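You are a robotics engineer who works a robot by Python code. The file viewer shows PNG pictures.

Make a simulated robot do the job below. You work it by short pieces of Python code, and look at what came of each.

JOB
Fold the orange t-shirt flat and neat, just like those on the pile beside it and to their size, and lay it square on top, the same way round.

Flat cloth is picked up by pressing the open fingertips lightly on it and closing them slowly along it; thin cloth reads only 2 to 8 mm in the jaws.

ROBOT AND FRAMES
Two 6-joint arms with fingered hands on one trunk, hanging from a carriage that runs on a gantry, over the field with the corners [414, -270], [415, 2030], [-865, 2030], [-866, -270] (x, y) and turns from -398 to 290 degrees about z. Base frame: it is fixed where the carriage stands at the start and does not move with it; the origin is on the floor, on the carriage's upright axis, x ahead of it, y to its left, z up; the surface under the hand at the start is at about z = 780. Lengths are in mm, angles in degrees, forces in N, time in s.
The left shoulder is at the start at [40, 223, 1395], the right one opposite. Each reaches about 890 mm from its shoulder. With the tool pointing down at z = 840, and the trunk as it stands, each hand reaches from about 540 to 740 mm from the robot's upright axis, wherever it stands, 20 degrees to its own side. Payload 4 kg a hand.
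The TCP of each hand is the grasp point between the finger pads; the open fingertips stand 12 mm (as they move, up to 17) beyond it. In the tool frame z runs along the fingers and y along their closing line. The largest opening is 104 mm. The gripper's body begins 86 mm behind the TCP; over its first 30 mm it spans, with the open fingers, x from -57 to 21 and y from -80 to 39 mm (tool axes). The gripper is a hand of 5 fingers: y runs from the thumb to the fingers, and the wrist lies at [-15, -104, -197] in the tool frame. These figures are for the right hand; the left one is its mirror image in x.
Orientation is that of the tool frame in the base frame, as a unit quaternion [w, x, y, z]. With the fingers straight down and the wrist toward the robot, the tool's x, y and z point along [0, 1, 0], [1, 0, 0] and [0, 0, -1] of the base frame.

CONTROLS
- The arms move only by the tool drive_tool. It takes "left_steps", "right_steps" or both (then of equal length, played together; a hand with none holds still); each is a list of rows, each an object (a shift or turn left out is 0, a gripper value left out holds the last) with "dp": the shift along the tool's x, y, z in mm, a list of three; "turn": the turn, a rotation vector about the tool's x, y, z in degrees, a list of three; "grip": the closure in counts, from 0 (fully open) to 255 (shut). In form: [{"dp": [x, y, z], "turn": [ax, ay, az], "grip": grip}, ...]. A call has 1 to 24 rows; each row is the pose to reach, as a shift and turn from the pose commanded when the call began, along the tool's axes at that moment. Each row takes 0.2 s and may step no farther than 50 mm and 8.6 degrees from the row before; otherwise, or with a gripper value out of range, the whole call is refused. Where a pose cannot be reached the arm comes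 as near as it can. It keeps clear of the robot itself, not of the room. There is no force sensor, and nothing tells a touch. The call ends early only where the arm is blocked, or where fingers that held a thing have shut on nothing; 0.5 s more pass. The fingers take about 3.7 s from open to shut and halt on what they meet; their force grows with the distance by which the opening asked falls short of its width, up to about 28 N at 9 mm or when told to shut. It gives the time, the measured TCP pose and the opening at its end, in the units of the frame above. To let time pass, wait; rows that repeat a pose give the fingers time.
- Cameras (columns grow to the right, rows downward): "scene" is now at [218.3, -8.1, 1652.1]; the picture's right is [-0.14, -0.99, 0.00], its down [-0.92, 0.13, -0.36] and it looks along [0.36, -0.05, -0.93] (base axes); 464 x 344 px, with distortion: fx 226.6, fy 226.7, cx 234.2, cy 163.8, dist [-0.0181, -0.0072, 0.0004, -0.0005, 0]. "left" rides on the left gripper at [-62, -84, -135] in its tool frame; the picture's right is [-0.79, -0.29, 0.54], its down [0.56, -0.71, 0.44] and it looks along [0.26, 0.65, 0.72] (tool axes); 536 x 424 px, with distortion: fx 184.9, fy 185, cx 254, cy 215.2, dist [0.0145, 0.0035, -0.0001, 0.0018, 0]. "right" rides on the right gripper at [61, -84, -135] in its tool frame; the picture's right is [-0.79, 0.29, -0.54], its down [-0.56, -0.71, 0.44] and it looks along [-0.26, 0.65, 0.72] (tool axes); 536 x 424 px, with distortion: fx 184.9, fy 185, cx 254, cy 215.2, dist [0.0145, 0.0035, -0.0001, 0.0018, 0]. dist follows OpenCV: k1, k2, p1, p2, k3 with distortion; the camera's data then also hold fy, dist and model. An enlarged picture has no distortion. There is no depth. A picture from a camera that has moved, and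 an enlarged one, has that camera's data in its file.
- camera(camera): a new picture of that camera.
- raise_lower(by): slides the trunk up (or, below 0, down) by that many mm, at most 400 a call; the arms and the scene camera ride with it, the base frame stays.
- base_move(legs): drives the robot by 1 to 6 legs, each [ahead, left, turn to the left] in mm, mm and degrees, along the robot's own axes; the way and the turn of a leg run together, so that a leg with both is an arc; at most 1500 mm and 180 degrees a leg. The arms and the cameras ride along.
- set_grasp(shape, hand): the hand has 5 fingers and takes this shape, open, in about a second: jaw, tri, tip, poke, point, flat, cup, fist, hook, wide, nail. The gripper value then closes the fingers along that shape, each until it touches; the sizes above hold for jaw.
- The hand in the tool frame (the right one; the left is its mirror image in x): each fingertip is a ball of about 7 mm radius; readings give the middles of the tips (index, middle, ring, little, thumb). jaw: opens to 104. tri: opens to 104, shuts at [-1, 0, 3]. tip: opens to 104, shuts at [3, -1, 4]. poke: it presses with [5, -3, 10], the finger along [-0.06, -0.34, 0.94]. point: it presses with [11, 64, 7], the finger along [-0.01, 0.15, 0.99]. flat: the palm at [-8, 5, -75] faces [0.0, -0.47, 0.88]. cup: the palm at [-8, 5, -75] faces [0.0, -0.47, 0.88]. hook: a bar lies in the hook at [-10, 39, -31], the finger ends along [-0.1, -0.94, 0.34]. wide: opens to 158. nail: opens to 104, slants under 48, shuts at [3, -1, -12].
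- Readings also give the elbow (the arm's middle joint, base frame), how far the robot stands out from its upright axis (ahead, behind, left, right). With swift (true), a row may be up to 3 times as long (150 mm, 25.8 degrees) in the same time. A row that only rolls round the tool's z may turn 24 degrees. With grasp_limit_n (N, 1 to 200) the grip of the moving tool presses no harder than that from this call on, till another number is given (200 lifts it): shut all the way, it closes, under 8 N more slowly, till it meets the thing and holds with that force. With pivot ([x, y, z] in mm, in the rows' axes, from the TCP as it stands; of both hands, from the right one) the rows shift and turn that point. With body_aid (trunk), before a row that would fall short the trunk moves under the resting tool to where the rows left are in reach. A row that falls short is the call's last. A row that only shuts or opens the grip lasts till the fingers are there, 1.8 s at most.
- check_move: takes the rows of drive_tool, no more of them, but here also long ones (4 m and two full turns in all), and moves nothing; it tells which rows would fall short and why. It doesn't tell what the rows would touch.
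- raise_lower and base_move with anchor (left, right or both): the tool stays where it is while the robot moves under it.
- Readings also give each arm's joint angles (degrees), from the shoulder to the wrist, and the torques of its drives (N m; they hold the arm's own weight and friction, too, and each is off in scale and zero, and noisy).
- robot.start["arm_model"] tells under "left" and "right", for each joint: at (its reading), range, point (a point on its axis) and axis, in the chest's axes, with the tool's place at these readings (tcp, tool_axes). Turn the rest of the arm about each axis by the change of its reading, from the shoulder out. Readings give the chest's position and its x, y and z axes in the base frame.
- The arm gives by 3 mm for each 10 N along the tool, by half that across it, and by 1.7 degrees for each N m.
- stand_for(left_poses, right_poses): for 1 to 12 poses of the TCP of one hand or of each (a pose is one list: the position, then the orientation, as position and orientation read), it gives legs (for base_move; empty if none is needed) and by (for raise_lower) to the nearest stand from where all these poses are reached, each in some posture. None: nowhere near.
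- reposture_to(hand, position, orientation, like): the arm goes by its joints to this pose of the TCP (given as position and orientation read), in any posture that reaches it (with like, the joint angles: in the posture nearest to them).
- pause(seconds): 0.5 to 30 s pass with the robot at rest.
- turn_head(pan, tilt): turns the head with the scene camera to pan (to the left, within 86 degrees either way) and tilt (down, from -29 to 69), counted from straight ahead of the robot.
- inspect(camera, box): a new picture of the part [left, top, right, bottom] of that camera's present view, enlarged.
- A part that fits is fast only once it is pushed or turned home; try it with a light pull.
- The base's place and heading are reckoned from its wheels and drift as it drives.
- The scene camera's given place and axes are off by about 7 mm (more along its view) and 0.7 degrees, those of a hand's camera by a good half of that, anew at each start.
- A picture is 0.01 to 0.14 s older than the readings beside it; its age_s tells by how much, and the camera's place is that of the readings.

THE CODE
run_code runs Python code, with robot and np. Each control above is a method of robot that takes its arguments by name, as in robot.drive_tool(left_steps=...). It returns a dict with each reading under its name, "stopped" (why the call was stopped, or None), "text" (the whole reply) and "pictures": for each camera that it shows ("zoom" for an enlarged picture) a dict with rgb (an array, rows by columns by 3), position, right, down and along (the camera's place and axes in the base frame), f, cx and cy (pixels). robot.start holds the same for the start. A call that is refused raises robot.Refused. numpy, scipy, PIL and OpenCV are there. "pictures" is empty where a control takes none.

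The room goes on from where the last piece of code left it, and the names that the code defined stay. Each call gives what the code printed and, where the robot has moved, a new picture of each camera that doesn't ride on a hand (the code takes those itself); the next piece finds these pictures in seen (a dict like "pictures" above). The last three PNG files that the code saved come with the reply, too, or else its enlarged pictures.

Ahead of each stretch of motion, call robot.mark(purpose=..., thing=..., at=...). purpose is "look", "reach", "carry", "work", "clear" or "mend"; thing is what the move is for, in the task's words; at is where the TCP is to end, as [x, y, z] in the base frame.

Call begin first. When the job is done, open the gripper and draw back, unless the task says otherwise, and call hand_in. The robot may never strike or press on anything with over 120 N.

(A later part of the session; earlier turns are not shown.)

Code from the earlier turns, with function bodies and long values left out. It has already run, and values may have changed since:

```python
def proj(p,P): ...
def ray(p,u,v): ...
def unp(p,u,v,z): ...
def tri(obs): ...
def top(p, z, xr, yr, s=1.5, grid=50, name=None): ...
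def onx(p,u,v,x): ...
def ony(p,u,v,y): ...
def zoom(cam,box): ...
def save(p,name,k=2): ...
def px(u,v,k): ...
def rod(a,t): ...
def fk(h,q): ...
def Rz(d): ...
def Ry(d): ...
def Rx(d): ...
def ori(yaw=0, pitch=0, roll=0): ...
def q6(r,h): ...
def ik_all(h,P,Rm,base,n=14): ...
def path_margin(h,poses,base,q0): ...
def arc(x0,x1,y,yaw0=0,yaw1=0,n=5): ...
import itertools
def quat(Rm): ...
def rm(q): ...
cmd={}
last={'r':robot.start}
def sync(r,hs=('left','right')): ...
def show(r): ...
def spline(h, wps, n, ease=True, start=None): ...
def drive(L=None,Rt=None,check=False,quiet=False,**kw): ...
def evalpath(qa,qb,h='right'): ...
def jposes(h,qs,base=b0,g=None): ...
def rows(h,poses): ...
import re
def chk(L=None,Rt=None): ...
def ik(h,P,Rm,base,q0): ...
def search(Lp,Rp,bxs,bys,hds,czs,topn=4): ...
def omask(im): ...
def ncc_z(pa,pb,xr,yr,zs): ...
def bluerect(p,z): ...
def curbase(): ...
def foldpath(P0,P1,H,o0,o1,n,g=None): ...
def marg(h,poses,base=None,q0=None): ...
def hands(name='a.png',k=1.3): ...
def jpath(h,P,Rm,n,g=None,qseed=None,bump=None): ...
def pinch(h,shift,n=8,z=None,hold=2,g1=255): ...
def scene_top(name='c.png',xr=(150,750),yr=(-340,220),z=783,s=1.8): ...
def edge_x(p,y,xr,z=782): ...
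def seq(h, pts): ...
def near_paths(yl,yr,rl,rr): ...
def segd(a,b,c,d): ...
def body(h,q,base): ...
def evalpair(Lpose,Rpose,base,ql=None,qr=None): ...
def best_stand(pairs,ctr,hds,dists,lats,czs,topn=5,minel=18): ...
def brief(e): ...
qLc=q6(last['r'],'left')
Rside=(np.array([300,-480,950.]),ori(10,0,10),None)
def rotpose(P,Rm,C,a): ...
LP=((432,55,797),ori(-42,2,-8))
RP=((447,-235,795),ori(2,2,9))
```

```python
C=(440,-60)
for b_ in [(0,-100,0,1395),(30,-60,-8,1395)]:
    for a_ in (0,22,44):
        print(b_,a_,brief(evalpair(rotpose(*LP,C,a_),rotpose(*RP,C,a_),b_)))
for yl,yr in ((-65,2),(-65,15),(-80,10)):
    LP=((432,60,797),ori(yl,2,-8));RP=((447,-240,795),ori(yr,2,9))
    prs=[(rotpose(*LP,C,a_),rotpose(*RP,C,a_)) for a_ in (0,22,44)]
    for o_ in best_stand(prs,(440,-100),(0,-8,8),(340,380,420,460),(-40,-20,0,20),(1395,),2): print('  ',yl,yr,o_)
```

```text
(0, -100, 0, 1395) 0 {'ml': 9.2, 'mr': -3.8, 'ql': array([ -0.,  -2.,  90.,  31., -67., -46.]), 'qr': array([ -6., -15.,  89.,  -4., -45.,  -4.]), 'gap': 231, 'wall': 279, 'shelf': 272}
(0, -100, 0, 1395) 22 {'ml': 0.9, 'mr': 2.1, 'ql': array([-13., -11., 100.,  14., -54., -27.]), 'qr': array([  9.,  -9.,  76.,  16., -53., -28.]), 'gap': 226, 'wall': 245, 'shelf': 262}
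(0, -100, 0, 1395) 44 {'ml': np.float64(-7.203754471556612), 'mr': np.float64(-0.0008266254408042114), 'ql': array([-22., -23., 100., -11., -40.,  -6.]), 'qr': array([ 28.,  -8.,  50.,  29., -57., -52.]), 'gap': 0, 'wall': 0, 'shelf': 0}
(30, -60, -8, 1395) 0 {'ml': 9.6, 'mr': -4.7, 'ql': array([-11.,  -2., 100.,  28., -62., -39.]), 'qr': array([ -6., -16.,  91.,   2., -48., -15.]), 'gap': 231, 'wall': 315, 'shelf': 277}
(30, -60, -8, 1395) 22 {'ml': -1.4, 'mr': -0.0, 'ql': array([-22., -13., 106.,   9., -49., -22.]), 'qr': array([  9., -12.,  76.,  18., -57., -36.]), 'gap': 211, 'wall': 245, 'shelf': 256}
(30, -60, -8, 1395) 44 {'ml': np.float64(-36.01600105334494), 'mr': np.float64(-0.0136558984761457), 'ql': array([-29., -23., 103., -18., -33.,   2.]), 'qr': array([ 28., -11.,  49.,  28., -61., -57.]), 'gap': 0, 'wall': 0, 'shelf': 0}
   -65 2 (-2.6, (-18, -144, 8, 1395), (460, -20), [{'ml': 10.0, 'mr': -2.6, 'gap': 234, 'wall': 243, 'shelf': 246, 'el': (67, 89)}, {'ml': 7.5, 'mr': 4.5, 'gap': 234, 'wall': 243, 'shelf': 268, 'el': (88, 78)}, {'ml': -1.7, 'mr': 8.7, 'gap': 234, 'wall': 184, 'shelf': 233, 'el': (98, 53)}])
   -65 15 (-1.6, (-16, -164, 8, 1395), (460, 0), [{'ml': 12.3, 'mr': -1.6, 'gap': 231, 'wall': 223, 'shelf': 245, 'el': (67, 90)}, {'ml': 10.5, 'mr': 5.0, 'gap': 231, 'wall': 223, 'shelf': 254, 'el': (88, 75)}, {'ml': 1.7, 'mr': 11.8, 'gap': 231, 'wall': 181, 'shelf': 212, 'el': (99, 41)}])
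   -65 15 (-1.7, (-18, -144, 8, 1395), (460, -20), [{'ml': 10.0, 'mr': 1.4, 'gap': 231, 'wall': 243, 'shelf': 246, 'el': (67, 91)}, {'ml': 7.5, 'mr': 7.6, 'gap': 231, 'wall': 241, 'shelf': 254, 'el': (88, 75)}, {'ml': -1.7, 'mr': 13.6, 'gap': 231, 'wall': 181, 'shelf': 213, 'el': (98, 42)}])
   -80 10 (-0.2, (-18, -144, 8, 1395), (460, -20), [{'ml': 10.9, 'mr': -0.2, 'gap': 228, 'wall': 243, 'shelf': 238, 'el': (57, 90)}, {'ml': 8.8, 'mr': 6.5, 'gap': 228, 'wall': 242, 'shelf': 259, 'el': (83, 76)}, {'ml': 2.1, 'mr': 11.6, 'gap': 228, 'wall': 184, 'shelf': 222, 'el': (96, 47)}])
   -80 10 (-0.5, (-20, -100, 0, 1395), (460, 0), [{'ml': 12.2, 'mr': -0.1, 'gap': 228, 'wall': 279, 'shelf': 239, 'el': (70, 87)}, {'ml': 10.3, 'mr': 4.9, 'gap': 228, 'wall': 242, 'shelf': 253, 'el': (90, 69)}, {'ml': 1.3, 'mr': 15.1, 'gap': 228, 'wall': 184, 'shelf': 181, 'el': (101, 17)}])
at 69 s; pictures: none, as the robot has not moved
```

```python
LP=((428,52,797),ori(-76,2,-8));RP=((447,-240,795),ori(16,2,9))
prs=[(rotpose(*LP,C,a_),rotpose(*RP,C,a_)) for a_ in (0,22,45)]
for o_ in best_stand(prs,(440,-100),(0,4,8),(420,440,460),(-20,0,20),(1395,),3): print('  ',o_)
O=np.array([292,78.]);AX=-42.6
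def sp(s,t,z,yaw,pitch,roll,O=O,AX=AX):
    xy=O+Rz(AX)[:2,:2]@[s,t];return (np.array([xy[0],xy[1],z]),ori(AX+yaw,pitch,roll))
def pair(s,t,z,yaw,pitch,roll,**k): return (sp(s,t,z,-yaw,pitch,-roll,**k),sp(s,-t,z,yaw,pitch,roll,**k))
prs=[pair(415,62,792,28,0,12),pair(330,62,900,28,4,20),pair(220,62,985,28,8,24),pair(110,62,910,28,12,26),pair(20,62,812,28,15,26)]
ctr=O+Rz(AX)[:2,:2]@[415,0]
for pr_ in prs+[pair(10,66,794,35,9,10),pair(10,66,794,40,10,12)]:
    print(pr_[0][0][2],[(di,(lambda e:(e['ml'],e['mr'],e['gap'],e['shelf'],round(e['ql'][2])))(evalpair(*pr_,(*(ctr-Rz(AX)[:2,:2]@[di,0]),AX,1395)))) for di in (600,630)])
```

```text
(-0.4, (1, -131, 4, 1395), (440, 0), [{'ml': 11.3, 'mr': -0.4, 'gap': 220, 'wall': 251, 'shelf': 241, 'el': (73, 92)}, {'ml': 9.4, 'mr': 5.3, 'gap': 220, 'wall': 241, 'shelf': 251, 'el': (92, 76)}, {'ml': 0.1, 'mr': 11.3, 'gap': 220, 'wall': 178, 'shelf': 208, 'el': (102, 40)}])
   (-0.7, (-18, -144, 8, 1395), (460, -20), [{'ml': 8.9, 'mr': 1.7, 'gap': 220, 'wall': 243, 'shelf': 240, 'el': (62, 91)}, {'ml': 7.4, 'mr': 7.8, 'gap': 220, 'wall': 241, 'shelf': 253, 'el': (84, 75)}, {'ml': -0.7, 'mr': 14.8, 'gap': 220, 'wall': 178, 'shelf': 205, 'el': (97, 37)}])
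   (-0.8, (21, -129, 4, 1395), (420, 0), [{'ml': 11.2, 'mr': -0.8, 'gap': 220, 'wall': 253, 'shelf': 242, 'el': (78, 95)}, {'ml': 9.2, 'mr': 5.1, 'gap': 220, 'wall': 241, 'shelf': 251, 'el': (95, 80)}, {'ml': -0.5, 'mr': 8.1, 'gap': 220, 'wall': 178, 'shelf': 219, 'el': (105, 51)}])
792.0 [(600, (5.5, 5.5, 65, 80, 39)), (630, (np.float64(-9.280489973375882), np.float64(-12.013568132671152), 0, 0, 26))]
900.0 [(600, (-2.3, -2.2, 72, 125, 91)), (630, (-1.0, -1.0, 72, 138, 84))]
985.0 [(600, (-9.8, -9.8, 76, 78, 124)), (630, (-7.6, -7.6, 76, 80, 119))]
910.0 [(600, (-7.3, -7.2, 79, 136, 128)), (630, (-6.1, -6.1, 79, 157, 124))]
812.0 [(600, (0.8, 0.8, 81, 136, 115)), (630, (0.6, 0.7, 81, 157, 113))]
794.0 [(600, (-8.4, -8.3, 72, 136, 115)), (630, (-8.1, -8.1, 72, 157, 113))]
794.0 [(600, (-4.8, -4.8, 71, 136, 115)), (630, (-4.6, -4.5, 71, 157, 113))]
at 69 s; pictures: none, as the robot has not moved
```

```python
def tobase(P,Rm,bfrom,bto):
    # pose held fixed to the robot, seen from another stand
    D=Rz(bto[2]-bfrom[2]);return (D@(np.array(P,float)-[bfrom[0],bfrom[1],bfrom[3]])+[bto[0],bto[1],bto[3]],D@Rm)
def leg(bt):
    b=curbase();d=Rz(-b[2])[:2,:2]@(np.array(bt[:2])-b[:2]);return [float(d[0]),float(d[1]),float(bt[2]-b[2])]
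C=(440,-60)
LP=((428,52,797),ori(-82,2,-8));RP=((447,-240,795),ori(21,2,9))
bS=(-5,-130,4,1394.9)
for a_ in (0,22,45): print(brief(evalpair(rotpose(*LP,C,a_),rotpose(*RP,C,a_),bS)))
B=curbase()
hl=tobase((428,54,835),LP[1],bS,B);hr=tobase((447,-244,835),RP[1],bS,B)
robot.mark(purpose='reach',thing='orange t-shirt, both ends of the folded strip',at=[428,52,797])
Lp=spline('left',[(hl[0],hl[1],130)],16);Rp=spline('right',[(hr[0],hr[1],20)],16)
print(hl[0],hr[0],marg('left',Lp),marg('right',Rp));d,t=chk(Lp,Rp);print(d)
if not d:
    r=drive(Lp,Rp,quiet=True)
    r=robot.base_move(legs=[leg(bS)]);sync(r);show(r);s1=scene_top()
```

```text
{'ml': 10.8, 'mr': 1.5, 'ql': array([ 18.,  -1.,  68.,  39., -91., -84.]), 'qr': array([ -4., -10.,  91.,  12., -53., -22.]), 'gap': 217, 'wall': 252, 'shelf': 239}
{'ml': 9.7, 'mr': 6.5, 'ql': array([  2.,  -2.,  89.,  37., -80., -64.]), 'qr': array([ 13.,  -5.,  73.,  28., -62., -44.]), 'gap': 217, 'wall': 241, 'shelf': 247}
{'ml': 1.5, 'mr': 16.0, 'ql': array([-11., -10., 100.,  24., -66., -48.]), 'qr': array([ 43.,  -5.,  24.,  40., -59., -74.]), 'gap': 217, 'wall': 176, 'shelf': 181}
[304.1  25.1 835. ] [ 303.4 -273.5  835. ] [10.5 10.2  9.9  9.7  9.7  9.8  9.9 10.1 10.5 11.  11.3 11.4 11.4 11.3 11.1 11. ] [6.4 5.6 5.1 4.9 4.5 4.2 3.8 3.4 3.  2.5 2.1 1.8 1.4 1.2 1.  0.8]
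{}
t 74.2 stopped None base [-10.1, -126.2, 4.0] chest [-10.8, -125.7, 1394.9]
left [421.0, 57.9, 834.8] dev [0. 0. 0.] gap 50.4 q [16.2, -0.5, 0.0, 77.8, 39.3, -96.8, -79.1] 
   tq [14.5, -1.28, -3.17, 7.09, 0.05, -0.18, 0.2] tips [[-8.5, 31.8, 5.0], [9.9, 32.8, 4.7], [28.9, 32.8, 0.3], [50.0, 32.2, -11.6], [-0.1, -33.2, 3.9]]
right [441.4, -239.2, 834.8] dev [0. 0. 0.] gap 95.7 q [-5.1, -10.7, 0.0, 99.1, 10.9, -59.7, -20.7] 
   tq [7.42, -1.9, -0.27, 8.51, -0.48, 0.8, 0.0] tips [[11.0, 54.3, 3.7], [-10.3, 54.6, 3.5], [-30.8, 54.8, -0.3], [-53.7, 51.0, -16.4], [0.1, -56.2, 2.5]]
at 74 s; pictures: scene, c.png
```

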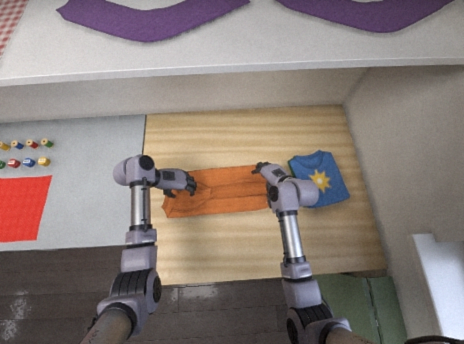

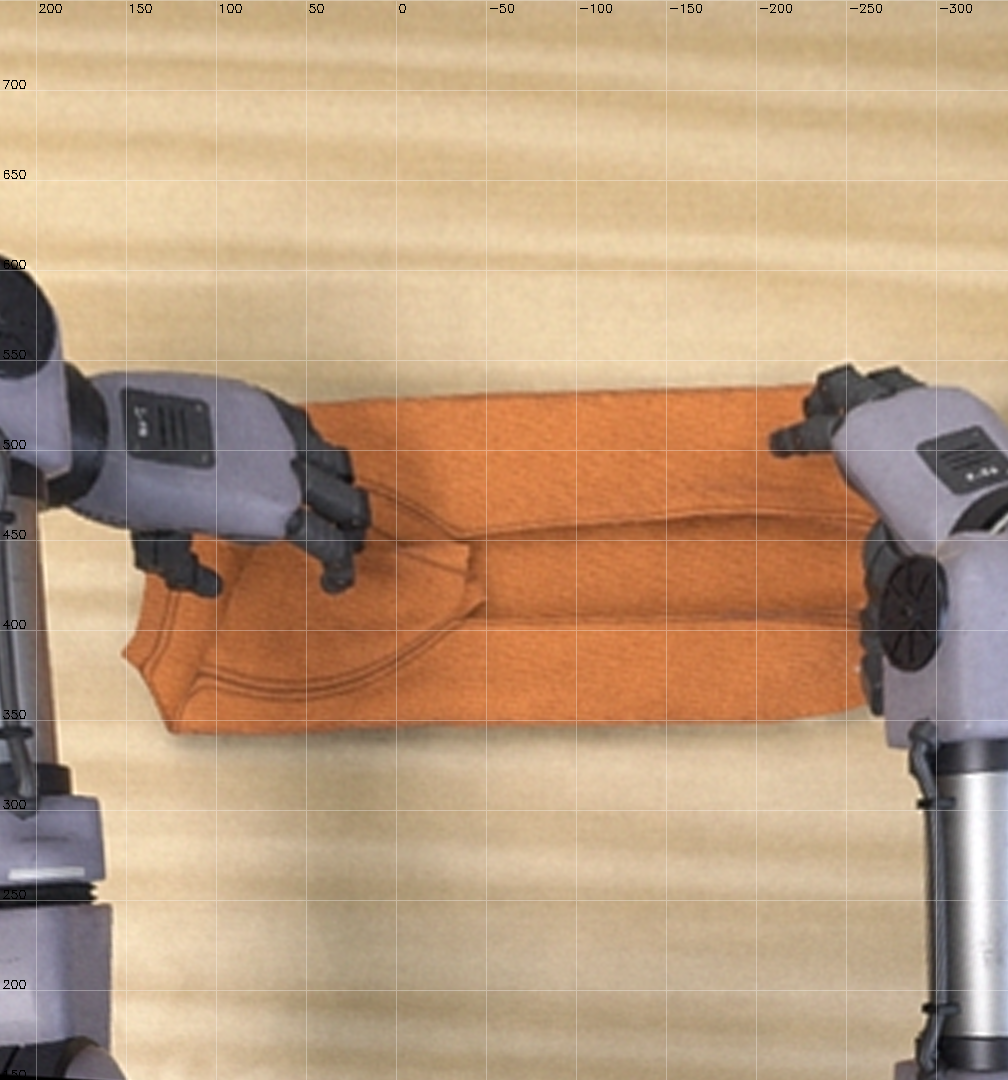

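```python
LP=((428,52,796),ori(-82,2,-8));RP=((447,-242,792.8),ori(21,1.3,9))
Lp=spline('left',[((428,52,815),LP[1],130),(LP[0],LP[1],130)],6);Rp=spline('right',[((447,-242,812),RP[1],20),(RP[0],RP[1],20)],6)
print(marg('left',Lp),marg('right',Rp));d,t=chk(Lp,Rp);print(d)
if not d:
    r=drive(Lp,Rp);a,b=hands()
    def slide(a0,a1,n,ease=True):
        u=np.arange(1,n+1)/n;u=0.35*u+0.65*(1-np.cos(np.pi*u))/2
        return [rotpose(*LP,C,a0+(a1-a0)*s)+(None,) for s in u],[rotpose(*RP,C,a0+(a1-a0)*s)+(None,) for s in u]
    SL,SR=slide(0,45,20);print(marg('left',SL),marg('right',SR));print(chk(SL,SR)[0])
```

```text
[10.7 10.4 10.2 10.2 10.2 10.2] [1.1 1.6 2.  2.3 2.5 2.7]
{}
t 75.9 stopped None base [-9.8, -126.1, 4.0] chest [-10.0, -125.6, 1395.1]
left [429.4, 51.9, 797.1] dev [ 1.4 -0.1  1.1] gap 50.6 q [19.3, -1.2, 0.0, 66.2, 38.6, -90.0, -84.3] 
   tq [13.95, -0.35, -2.94, 6.2, -0.09, -0.02, 0.13] tips [[-8.5, 31.8, 5.0], [9.9, 32.8, 4.7], [28.9, 32.8, 0.3], [50.0, 32.2, -11.6], [-0.1, -33.2, 3.9]]
right [448.6, -242.4, 794.9] dev [ 1.6 -0.4  2.1] gap 95.7 q [-3.1, -8.9, 0.0, 90.1, 12.6, -53.3, -21.6] 
   tq [6.27, -1.5, -0.23, 6.26, -0.74, 0.26, -0.05] tips [[11.0, 54.3, 3.7], [-10.3, 54.6, 3.5], [-30.8, 54.8, -0.3], [-53.7, 51.0, -16.4], [0.1, -56.2, 2.5]]
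[10.2 10.3 10.3 10.4 10.3 10.3 10.1  9.8  9.4  8.9  8.2  7.4  6.5  5.6  4.6  3.7  2.8  2.   1.3  0.8] [ 3.   3.5  4.   4.6  5.2  5.8  6.3  6.8  7.1  7.3  7.5  7.5  8.5  9.8 11.1 12.5 14.  15.8 -1.5 -4.1]
{'right hand would fall short': 'row 20 (row 20: the arm is stretched; short by 5.0 mm and 1.0 degrees; the last pose is in reach with the trunk moved by -100.0 mm; with body_aid the robot looks for a place from which the rows are in reach)'}
at 76 s; pictures: scene, a.png
```

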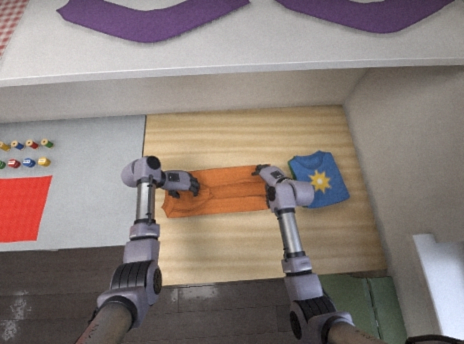

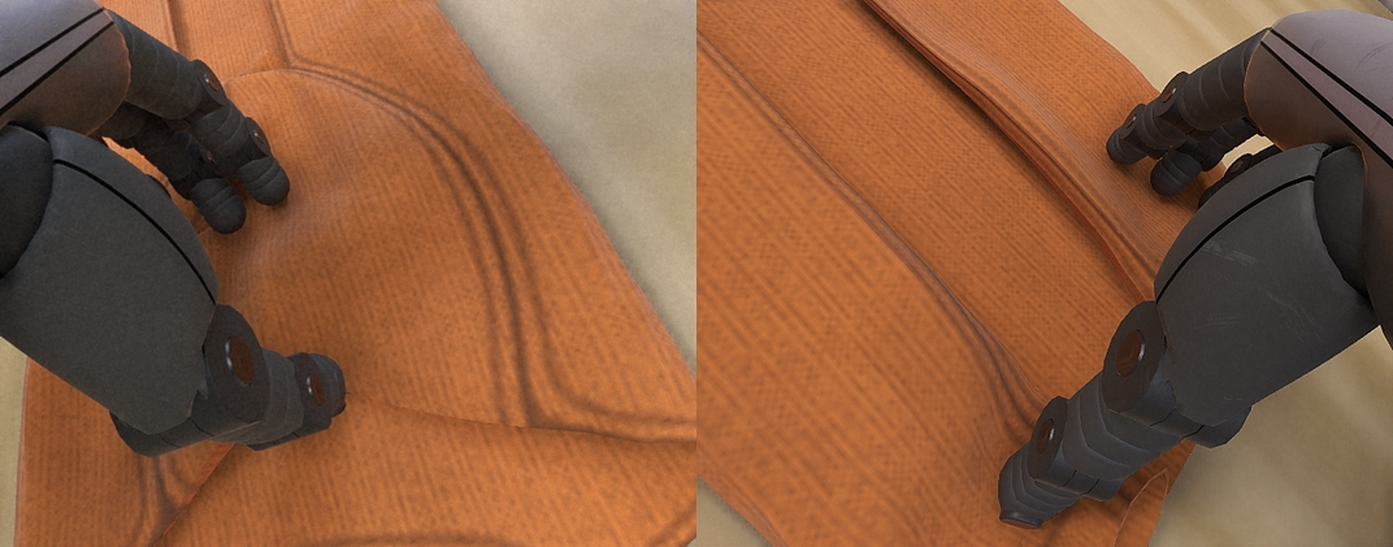

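```python
print(cmd['left'][0],cmd['right'][0],curbase(),last['r']['time'])
for C,ang in (((440,-60),41),((430,-70),43),((420,-75),44),((410,-75),45)):
    SL,SR=slide(0,ang,20);print(C,ang,SL[-1][0],SR[-1][0],marg('left',SL)[-3:],marg('right',SR)[-3:],ik('right',SR[-1][0],SR[-1][1],curbase(),q6(last['r'],'right'))[0])
```

```text
[428.  52. 796.] [ 447.  -242.   792.8] (-10.0, -125.6, 4.0427536420277965, 1395.1) 75.9
(440, -60) 41 [357.5  16.7 796. ] [ 564.7 -192.8  792.8] [3.7 3.2 2.8] [12.4 13.2 13.9] [ 37.2  -4.4  35.8  37.1 -61.6 -67.5]
(430, -70) 43 [345.3  17.9 796. ] [ 559.7 -184.2  792.8] [3.5 2.9 2.5] [11.7 12.5 13.1] [ 37.2  -5.2  35.8  36.6 -62.4 -68.6]
(420, -75) 44 [337.5  21.9 796. ] [ 555.4 -176.4  792.8] [4.  3.4 2.9] [10.7 11.5 12.1] [ 36.5  -6.   36.8  35.8 -63.  -68.6]
(410, -75) 45 [332.9  27.5 796. ] [ 554.2 -166.9  792.8] [4.7 4.1 3.7] [10.2 11.  11.6] [ 37.4  -6.8  35.2  35.4 -62.5 -69.3]
at 76 s; pictures: none, as the robot has not moved
```

```python
C=(412,-72)
robot.mark(purpose='work',thing='orange t-shirt, turn the strip to face the cross fold',at=[335,27,796])
SL,SR=slide(0,15,8);r=drive(SL,SR);a,b=hands();s1=scene_top()
```

```text
t 78.0 stopped None base [-9.8, -126.1, 4.0] chest [-10.0, -125.7, 1394.9]
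left [397.3, 51.7, 797.5] dev [ 1.9 -0.2  1.5] gap 50.2 q [7.0, -0.4, 0.0, 82.9, 39.2, -83.7, -70.3] 
   tq [10.77, 0.03, -2.93, 6.43, -0.15, -0.26, 0.22] tips [[-8.5, 31.8, 5.0], [9.9, 32.8, 4.7], [28.9, 32.8, 0.3], [50.0, 32.2, -11.6], [-0.1, -33.2, 3.9]]
right [490.9, -227.3, 794.9] dev [ 1.1 -0.2  2.1] gap 88.4 q [8.1, -6.1, 0.0, 79.1, 22.9, -59.9, -36.2] 
   tq [9.43, -1.47, -0.16, 6.35, -0.54, 0.58, -0.14] tips [[10.3, 49.7, 4.5], [-10.2, 49.0, 3.9], [-30.1, 44.9, -0.7], [-52.3, 43.9, -14.3], [0.3, -53.9, 3.2]]
at 78 s; pictures: scene, a.png, c.png
```

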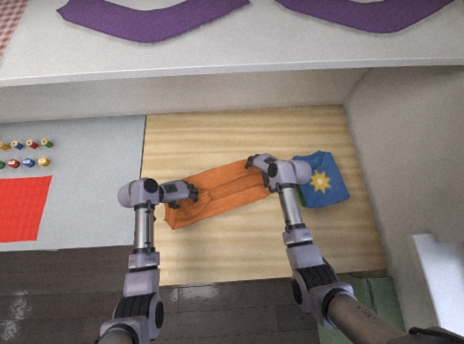

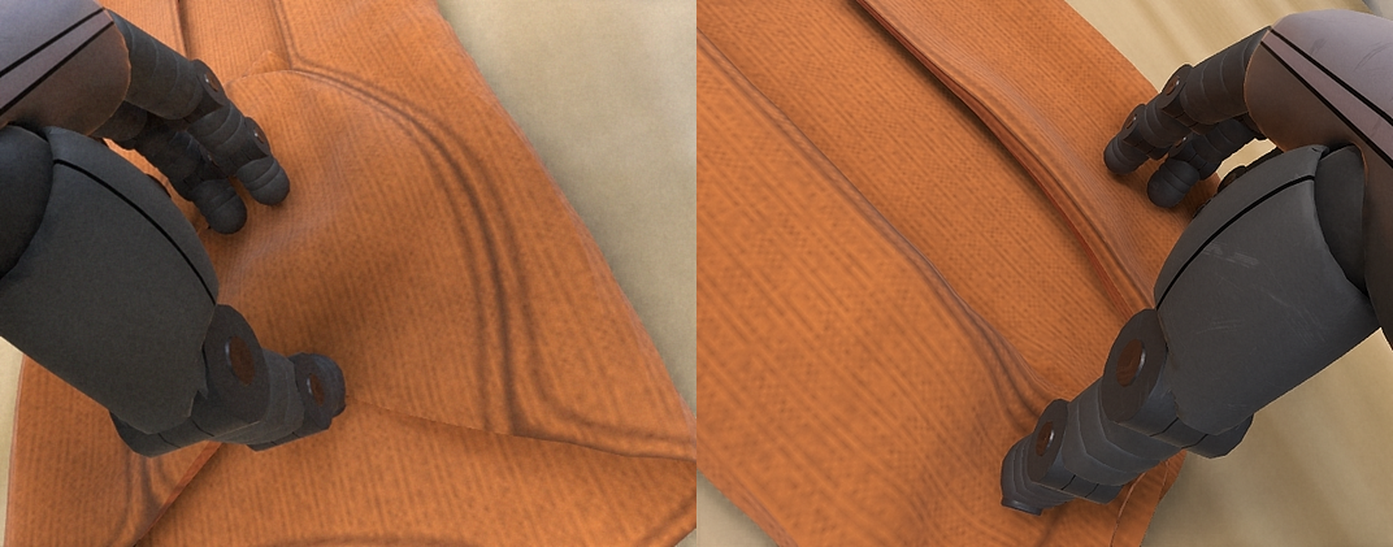

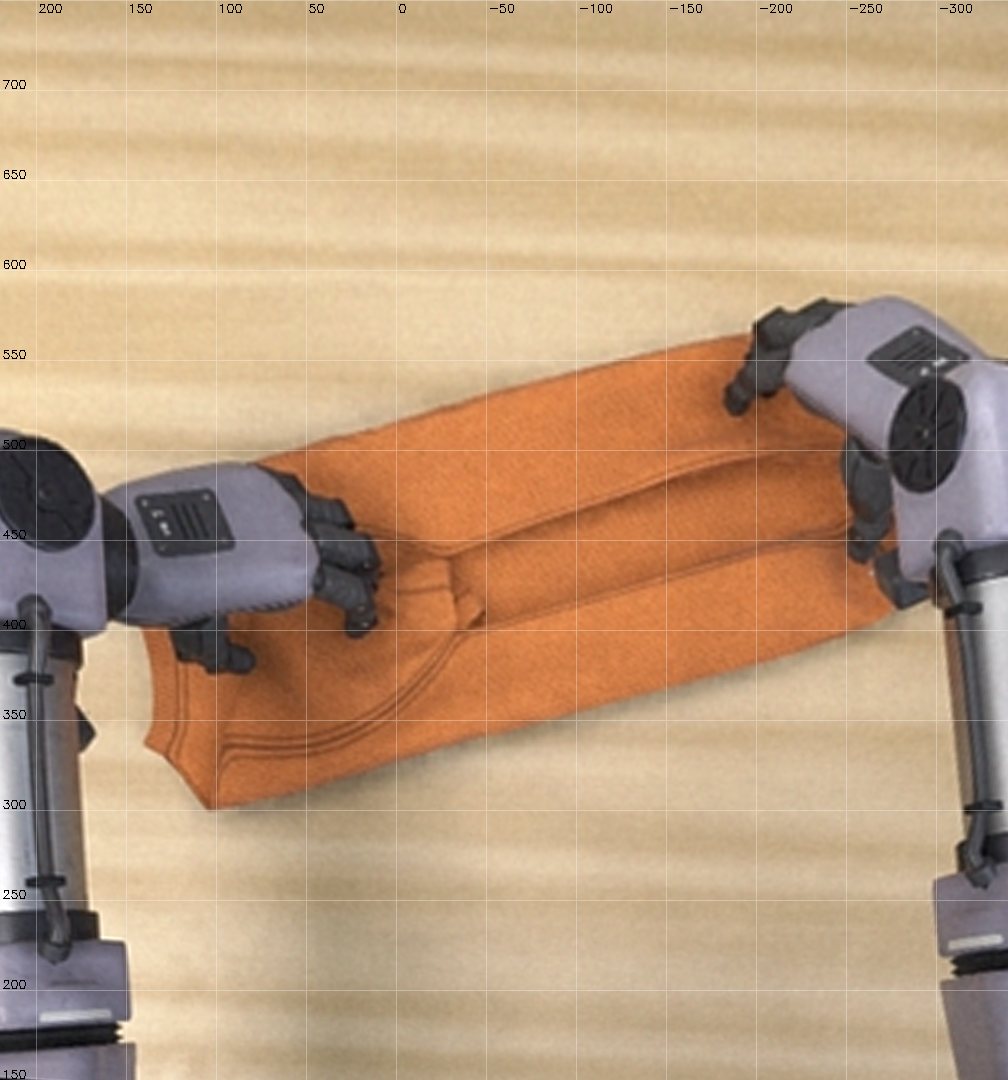

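```python
RP=((447,-242,793.6),RP[1]);LP=((428,52,796.3),LP[1])
SL,SR=slide(15,45,14);print(marg('left',SL)[-3:],marg('right',SR)[-3:]);r=drive(SL,SR);a,b=hands();s1=scene_top(xr=(150,750),yr=(-340,220))
```

```text
[4.7 4.1 3.6] [10.6 11.5 12.2]
t 81.5 stopped None base [-9.8, -126.1, 4.0] chest [-9.9, -125.7, 1394.9]
left [336.9, 26.8, 797.2] dev [ 1.3 -0.2  0.9] gap 50.8 q [-13.0, -7.9, 0.0, 102.1, 26.1, -66.1, -47.4] 
   tq [4.57, -3.05, -3.15, 6.18, -0.29, -0.09, 0.17] tips [[-8.5, 31.8, 5.0], [9.9, 32.8, 4.7], [28.9, 32.8, 0.3], [50.0, 32.2, -11.6], [-0.1, -33.2, 3.9]]
right [558.5, -167.7, 795.2] dev [ 1.5 -0.2  1.6] gap 85.8 q [38.2, -6.8, 0.0, 34.3, 35.3, -62.2, -69.2] 
   tq [16.08, -1.73, -0.14, 6.22, -0.02, 0.34, -0.08] tips [[10.1, 48.3, 4.2], [-10.6, 48.0, 4.2], [-29.9, 44.0, -0.3], [-52.2, 43.0, -12.6], [-0.7, -52.8, 3.4]]
at 82 s; pictures: scene, a.png, c.png
```

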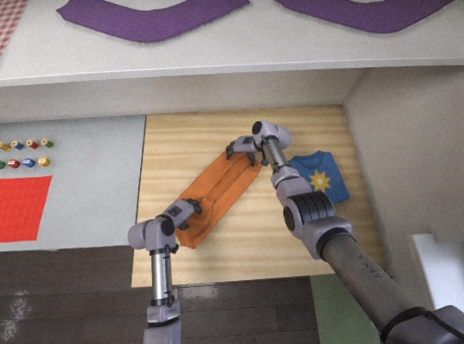

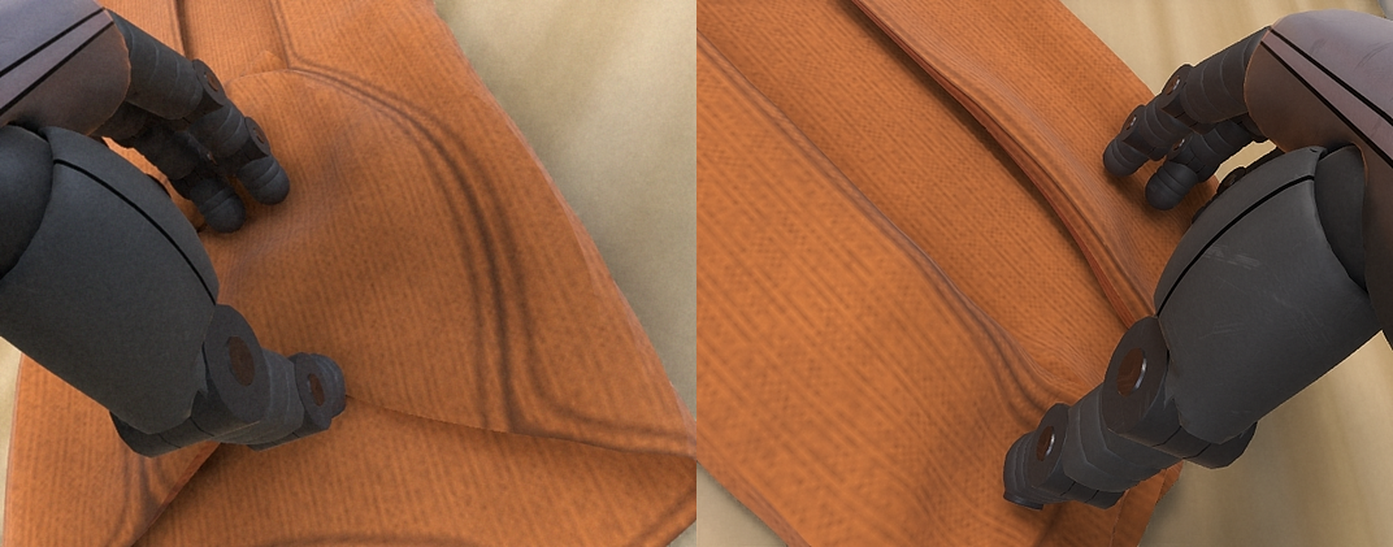

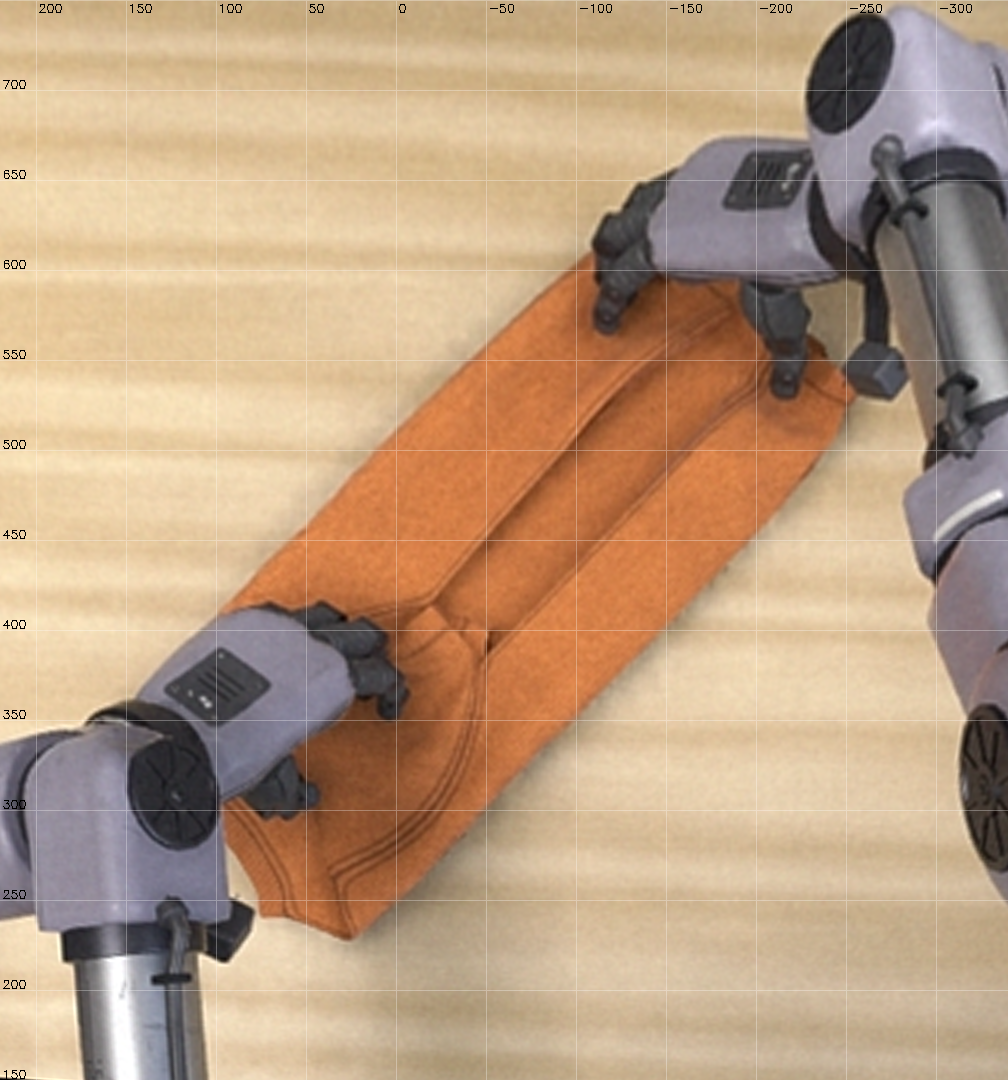

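```python
def leg(bt,b=None):
    b=b or curbase();th=bt[2]-b[2];d=Rz(-b[2]-th/2)[:2,:2]@(np.array(bt[:2],float)-b[:2])
    if abs(th)>1e-3: d=d*(np.radians(th)/2)/np.sin(np.radians(th)/2)
    return [float(d[0]),float(d[1]),float(th)]
def rel(x,y,z,yaw,pitch,roll,b=None):
    b=b or curbase();xy=np.array(b[:2])+Rz(b[2])[:2,:2]@[x,y];return (np.array([xy[0],xy[1],z]),ori(b[2]+yaw,pitch,roll))
hl=rel(600,72,840,-28,0,-13);hr=rel(600,-72,840,28,0,13)
print(brief(evalpair(hl,hr,curbase())))
up=lambda h,dz:(cmd[h][0]+[0,0,dz],cmd[h][1],None)
Lp=spline('left',[up('left',18),((450,10,850),ori(-32,1,-12),150),hl+(165,)],14)
Rp=spline('right',[up('right',14),((575,-165,830),ori(50,1,11),90),hr+(165,)],14)
print(marg('left',Lp),marg('right',Rp));d,t=chk(Lp,Rp);print(d)
bH=(138,224,-43,1394.9);print(leg(bH))
if not d:
    robot.mark(purpose='reach',thing='orange t-shirt, both hem corners',at=[573,-182,840])
    r=drive(Lp,Rp,quiet=True)
    r=robot.base_move(legs=[leg(bH)]);sync(r);show(r);s1=scene_top(xr=(150,750),yr=(-340,220))
```

```text
{'ml': 3.4, 'mr': 3.4, 'ql': array([ 29., -11.,  56.,  18., -56., -27.]), 'qr': array([ 29., -11.,  56.,  18., -56., -27.]), 'gap': 85, 'wall': 161, 'shelf': 200}
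[3.2 2.9 2.5 2.  1.5 1.2 1.1 0.7 0.5 0.3 0.3 1.1 2.4 3.4] [11.3 10.5  9.6  8.8  8.3  7.8  7.4  6.7  6.   5.3  4.6  4.1  3.7  3.4]
{}
[23.46019495551173, 389.86049646481126, -47.03703821343398]
t 87.8 stopped None base [138.4, 219.3, -43.7] chest [138.1, 219.8, 1394.9]
left [624.5, -140.5, 840.1] dev [0. 0. 0.] gap 37.8 q [28.9, -11.1, 0.0, 55.7, 18.1, -56.1, -26.9] 
   tq [18.13, -4.04, -3.14, 7.36, -0.29, 0.37, 0.19] tips [[-7.3, 25.8, 3.2], [9.9, 25.8, 4.3], [28.0, 26.1, 0.2], [48.9, 26.3, -11.7], [-0.5, -26.6, 3.6]]
right [525.2, -245.6, 839.9] dev [0. 0. 0.] gap 36.7 q [29.0, -11.2, 0.0, 55.5, 18.0, -56.1, -27.1] 
   tq [16.93, -3.4, -0.3, 7.97, -0.44, 0.58, 0.03] tips [[8.2, 25.4, 3.9], [-9.8, 24.9, 3.5], [-27.7, 26.6, 0.4], [-49.1, 27.2, -11.5], [0.0, -26.8, 2.9]]
at 88 s; pictures: scene, c.png
```

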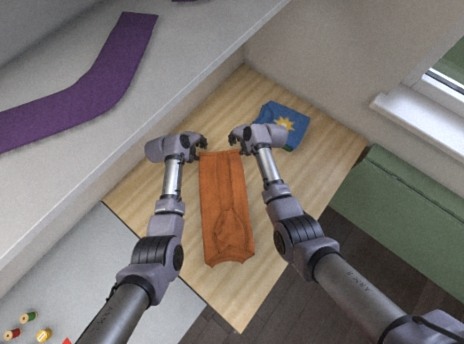

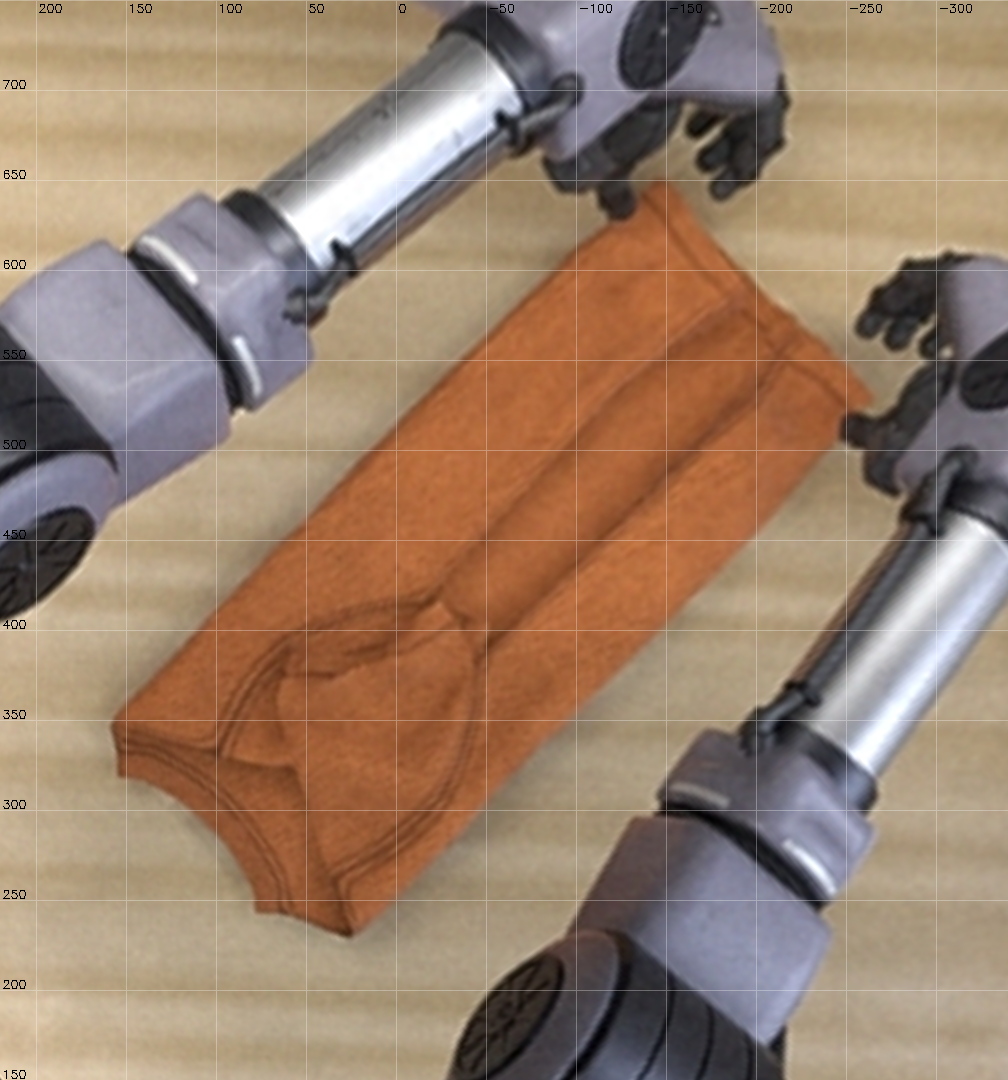

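```python
F=curbase()
def inF(p,F=None):
    F=F or globals()['F'];q=dict(p);D=Rz(-F[2])
    q['position']=D@(p['position']-[F[0],F[1],0])
    for k in('right','down','along'):q[k]=D@p[k]
    return q
def fromF(x,y,z,yaw,pitch,roll): return rel(x,y,z,yaw,pitch,roll,F)
def toF(P): return Rz(-F[2])@(np.array(P)-[F[0],F[1],0])
def sceneF(name='c.png',xr=(150,680),yr=(-160,160),z=785,s=2,grid=20):
    p=inF(robot.camera(camera='scene')['pictures']['scene'])
    uv,_=proj(p,[[x,y,z] for x in xr for y in yr]);lo=np.clip(uv.min(0),0,[464,344]);hi=np.clip(uv.max(0),0,[464,344])
    zz=inF(zoom('scene',[int(lo[0]),int(lo[1]),int(hi[0]),int(hi[1])]));top(zz,z,xr,yr,s,grid=grid,name=name);return zz
sF=sceneF()
a=zoom('left',[220,180,480,424]);b=zoom('right',[30,180,290,424])
save(np.hstack([top(inF(a),785,(500,660),(-110,110),3,grid=10),top(inF(b),785,(500,660),(-110,110),3,grid=10)]),'a.png',1)
psw=robot.camera(camera='scene')['pictures']['scene'];zw=zoom('scene',[340,30,464,190]);save(zw,'b.png')
print(F)
```

```text
(138.1, 219.8, -43.395359627852855, 1394.9)
at 88 s; pictures: c.png, a.png, b.png
```

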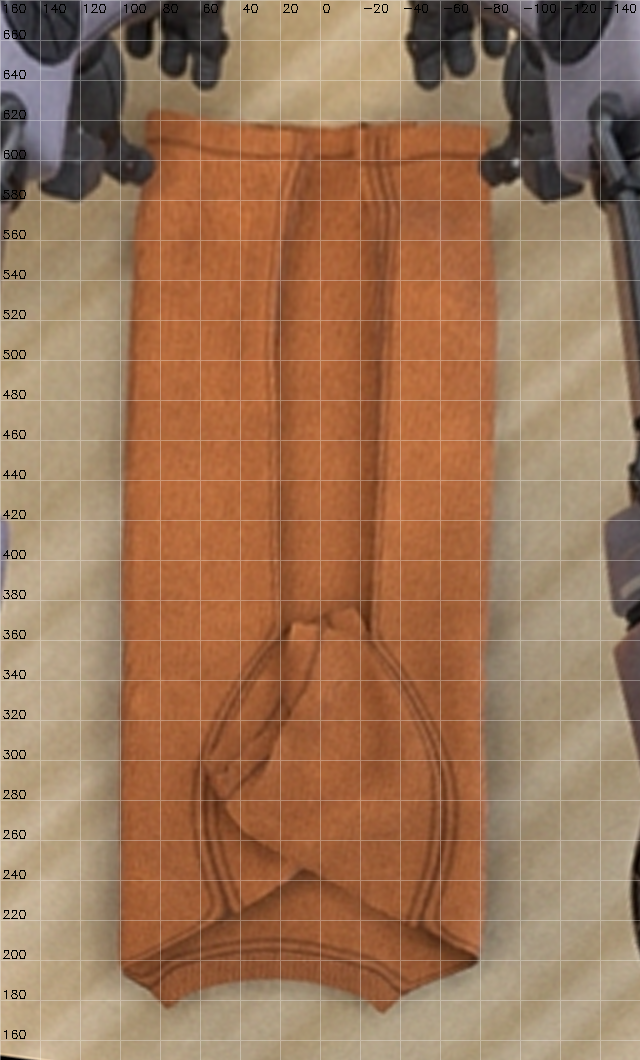

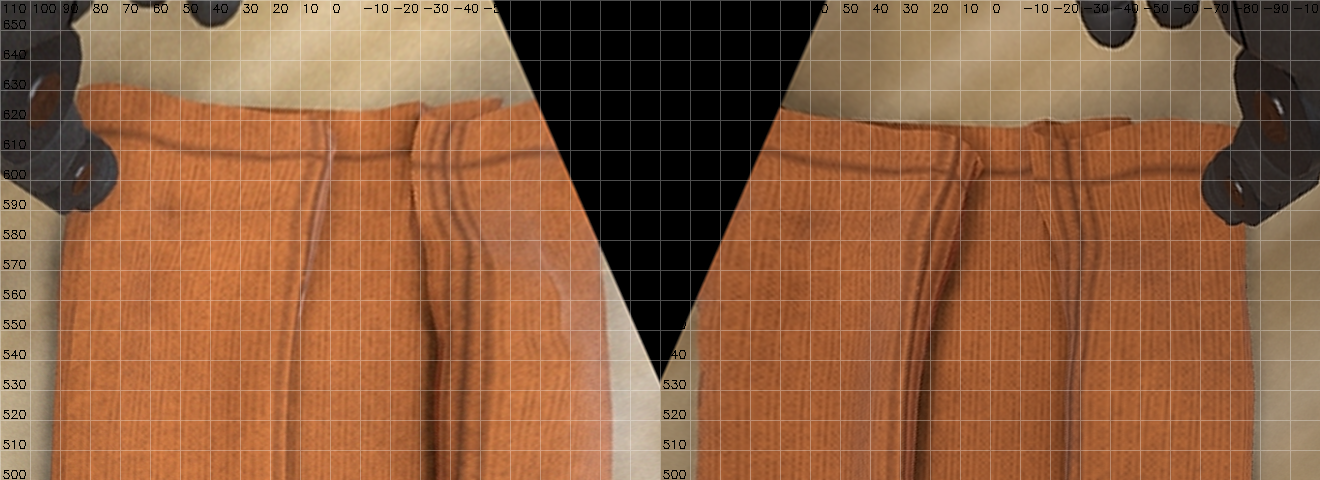

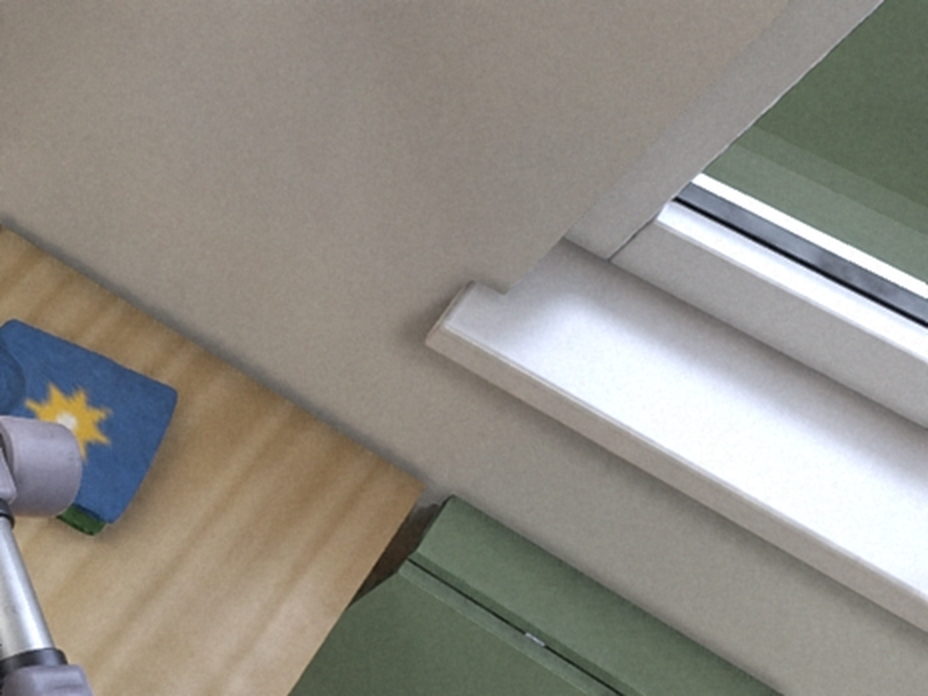

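```python
w=ony(zw,*px(472,283,2),-662);print('sill at wall',w,'front',unp(zw,*px(443,326,2),w[2]),unp(zw,*px(926,596,2),w[2]))
robot.mark(purpose='reach',thing='orange t-shirt, both hem corners',at=[float(v) for v in fromF(604,0,792,0,0,0)[0]])
Lp=spline('left',[fromF(607,60,812,-27,0,-13)+(162,),fromF(607,60,792.3,-27,0,-13)+(162,)],7)
Rp=spline('right',[fromF(602,-55,812,27,0,13)+(162,),fromF(602,-55,792.3,27,0,13)+(162,)],7)
print(marg('left',Lp),marg('right',Rp));d,t=chk(Lp,Rp);print(d)
if not d:
    r=drive(Lp,Rp);a,b=hands()
```

```text
sill at wall [ 217.6 -662.  1008.9] front [ 217.1 -607.1 1008.9] [-163.9 -609.8 1008.9]
[3.6 3.8 4.2 4.8 5.6 6.4 7. ] [3.4 3.2 3.2 3.5 4.3 5.  5.6]
{}
t 89.6 stopped None base [138.6, 219.6, -43.7] chest [138.4, 220.0, 1395.0]
left [621.4, -154.5, 794.5] dev [ 1.  -0.9  2.2] gap 38.3 q [36.1, -11.0, 0.0, 34.7, 22.1, -42.1, -31.0] 
   tq [17.19, -3.48, -3.28, 5.58, -0.73, 0.27, 0.14] tips [[-7.3, 25.8, 3.2], [9.9, 25.8, 4.3], [28.0, 26.1, 0.2], [48.9, 26.3, -11.7], [-1.2, -26.9, 3.5]]
right [538.2, -234.2, 793.7] dev [ 0.5 -0.4  1.4] gap 37.4 q [34.6, -11.6, 0.0, 37.1, 20.9, -43.0, -30.3] 
   tq [16.24, -2.06, -0.19, 6.97, -0.63, 0.36, -0.02] tips [[8.2, 25.4, 3.9], [-10.6, 26.3, 3.0], [-27.7, 26.6, 0.4], [-49.1, 27.2, -11.5], [0.0, -26.8, 2.9]]
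at 90 s; pictures: scene, a.png
```

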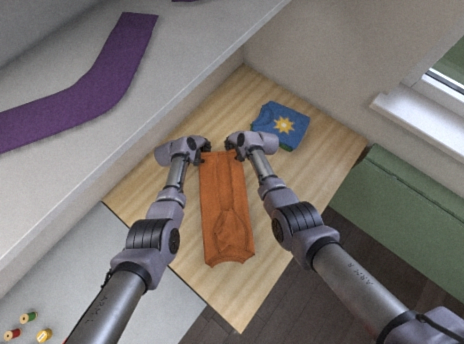

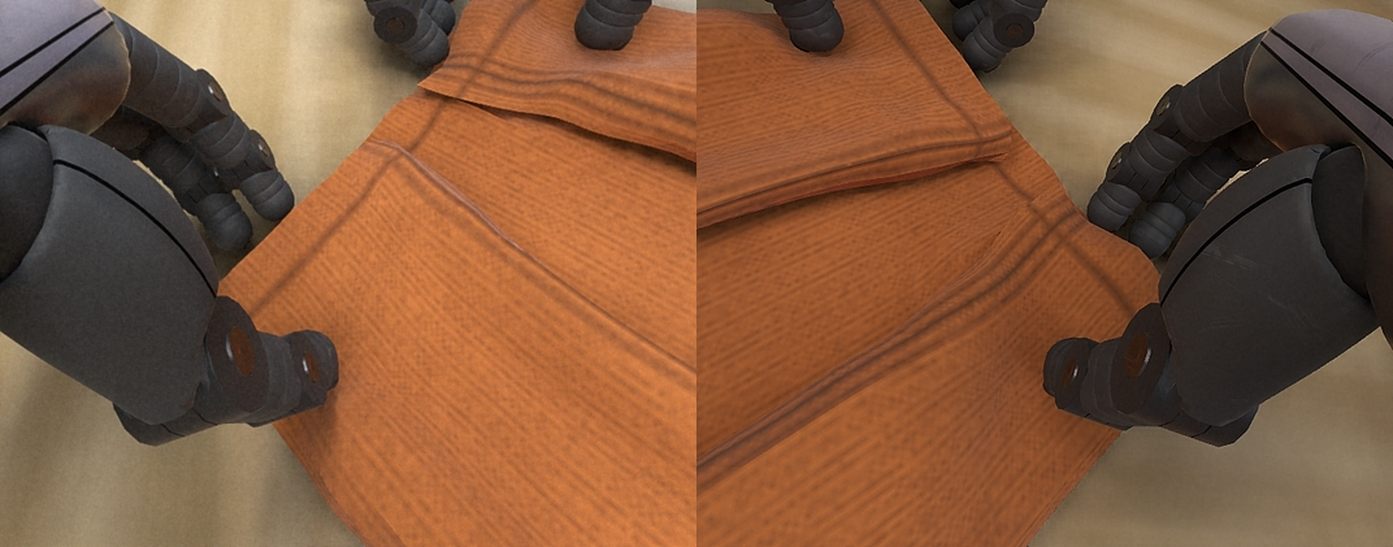

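```python
Lp=pinch('left',-18,n=10,z=792.5);Rp=pinch('right',-18,n=10,z=792.3)
print(marg('left',Lp),marg('right',Rp));r=drive(Lp,Rp);a,b=hands();sF=sceneF()
```

```text
[6.7 6.4 6.1 5.8 5.6 5.4 5.1 4.9 4.7 4.5 4.5 4.5] [5.3 5.1 4.8 4.6 4.4 4.2 3.9 3.7 3.5 3.3 3.3 3.3]
t 92.5 stopped None base [138.6, 219.6, -43.7] chest [138.6, 219.8, 1394.9]
left [615.6, -138.1, 794.3] dev [ 1.3 -1.4  1.8] gap 3.7 q [30.3, -10.8, 0.0, 44.7, 20.6, -46.3, -30.0] 
   tq [15.46, -3.34, -3.11, 5.34, -0.5, -0.13, 0.14] tips [[-5.2, 8.0, 3.0], [10.4, 8.7, 4.1], [25.9, 4.0, 0.6], [44.3, 4.8, -11.9], [-0.5, 2.8, -2.1]]
right [521.5, -229.1, 793.6] dev [ 1.  -0.4  1.3] gap 6.8 q [29.1, -11.5, 0.0, 46.3, 19.5, -47.0, -29.4] 
   tq [14.99, -2.51, -0.17, 6.46, -0.51, 0.26, -0.02] tips [[7.5, 12.2, 4.2], [-10.3, 11.4, 2.6], [-25.8, 6.4, 0.7], [-44.4, 7.5, -11.6], [0.6, -0.6, -0.6]]
at 94 s; pictures: scene, a.png, c.png
```

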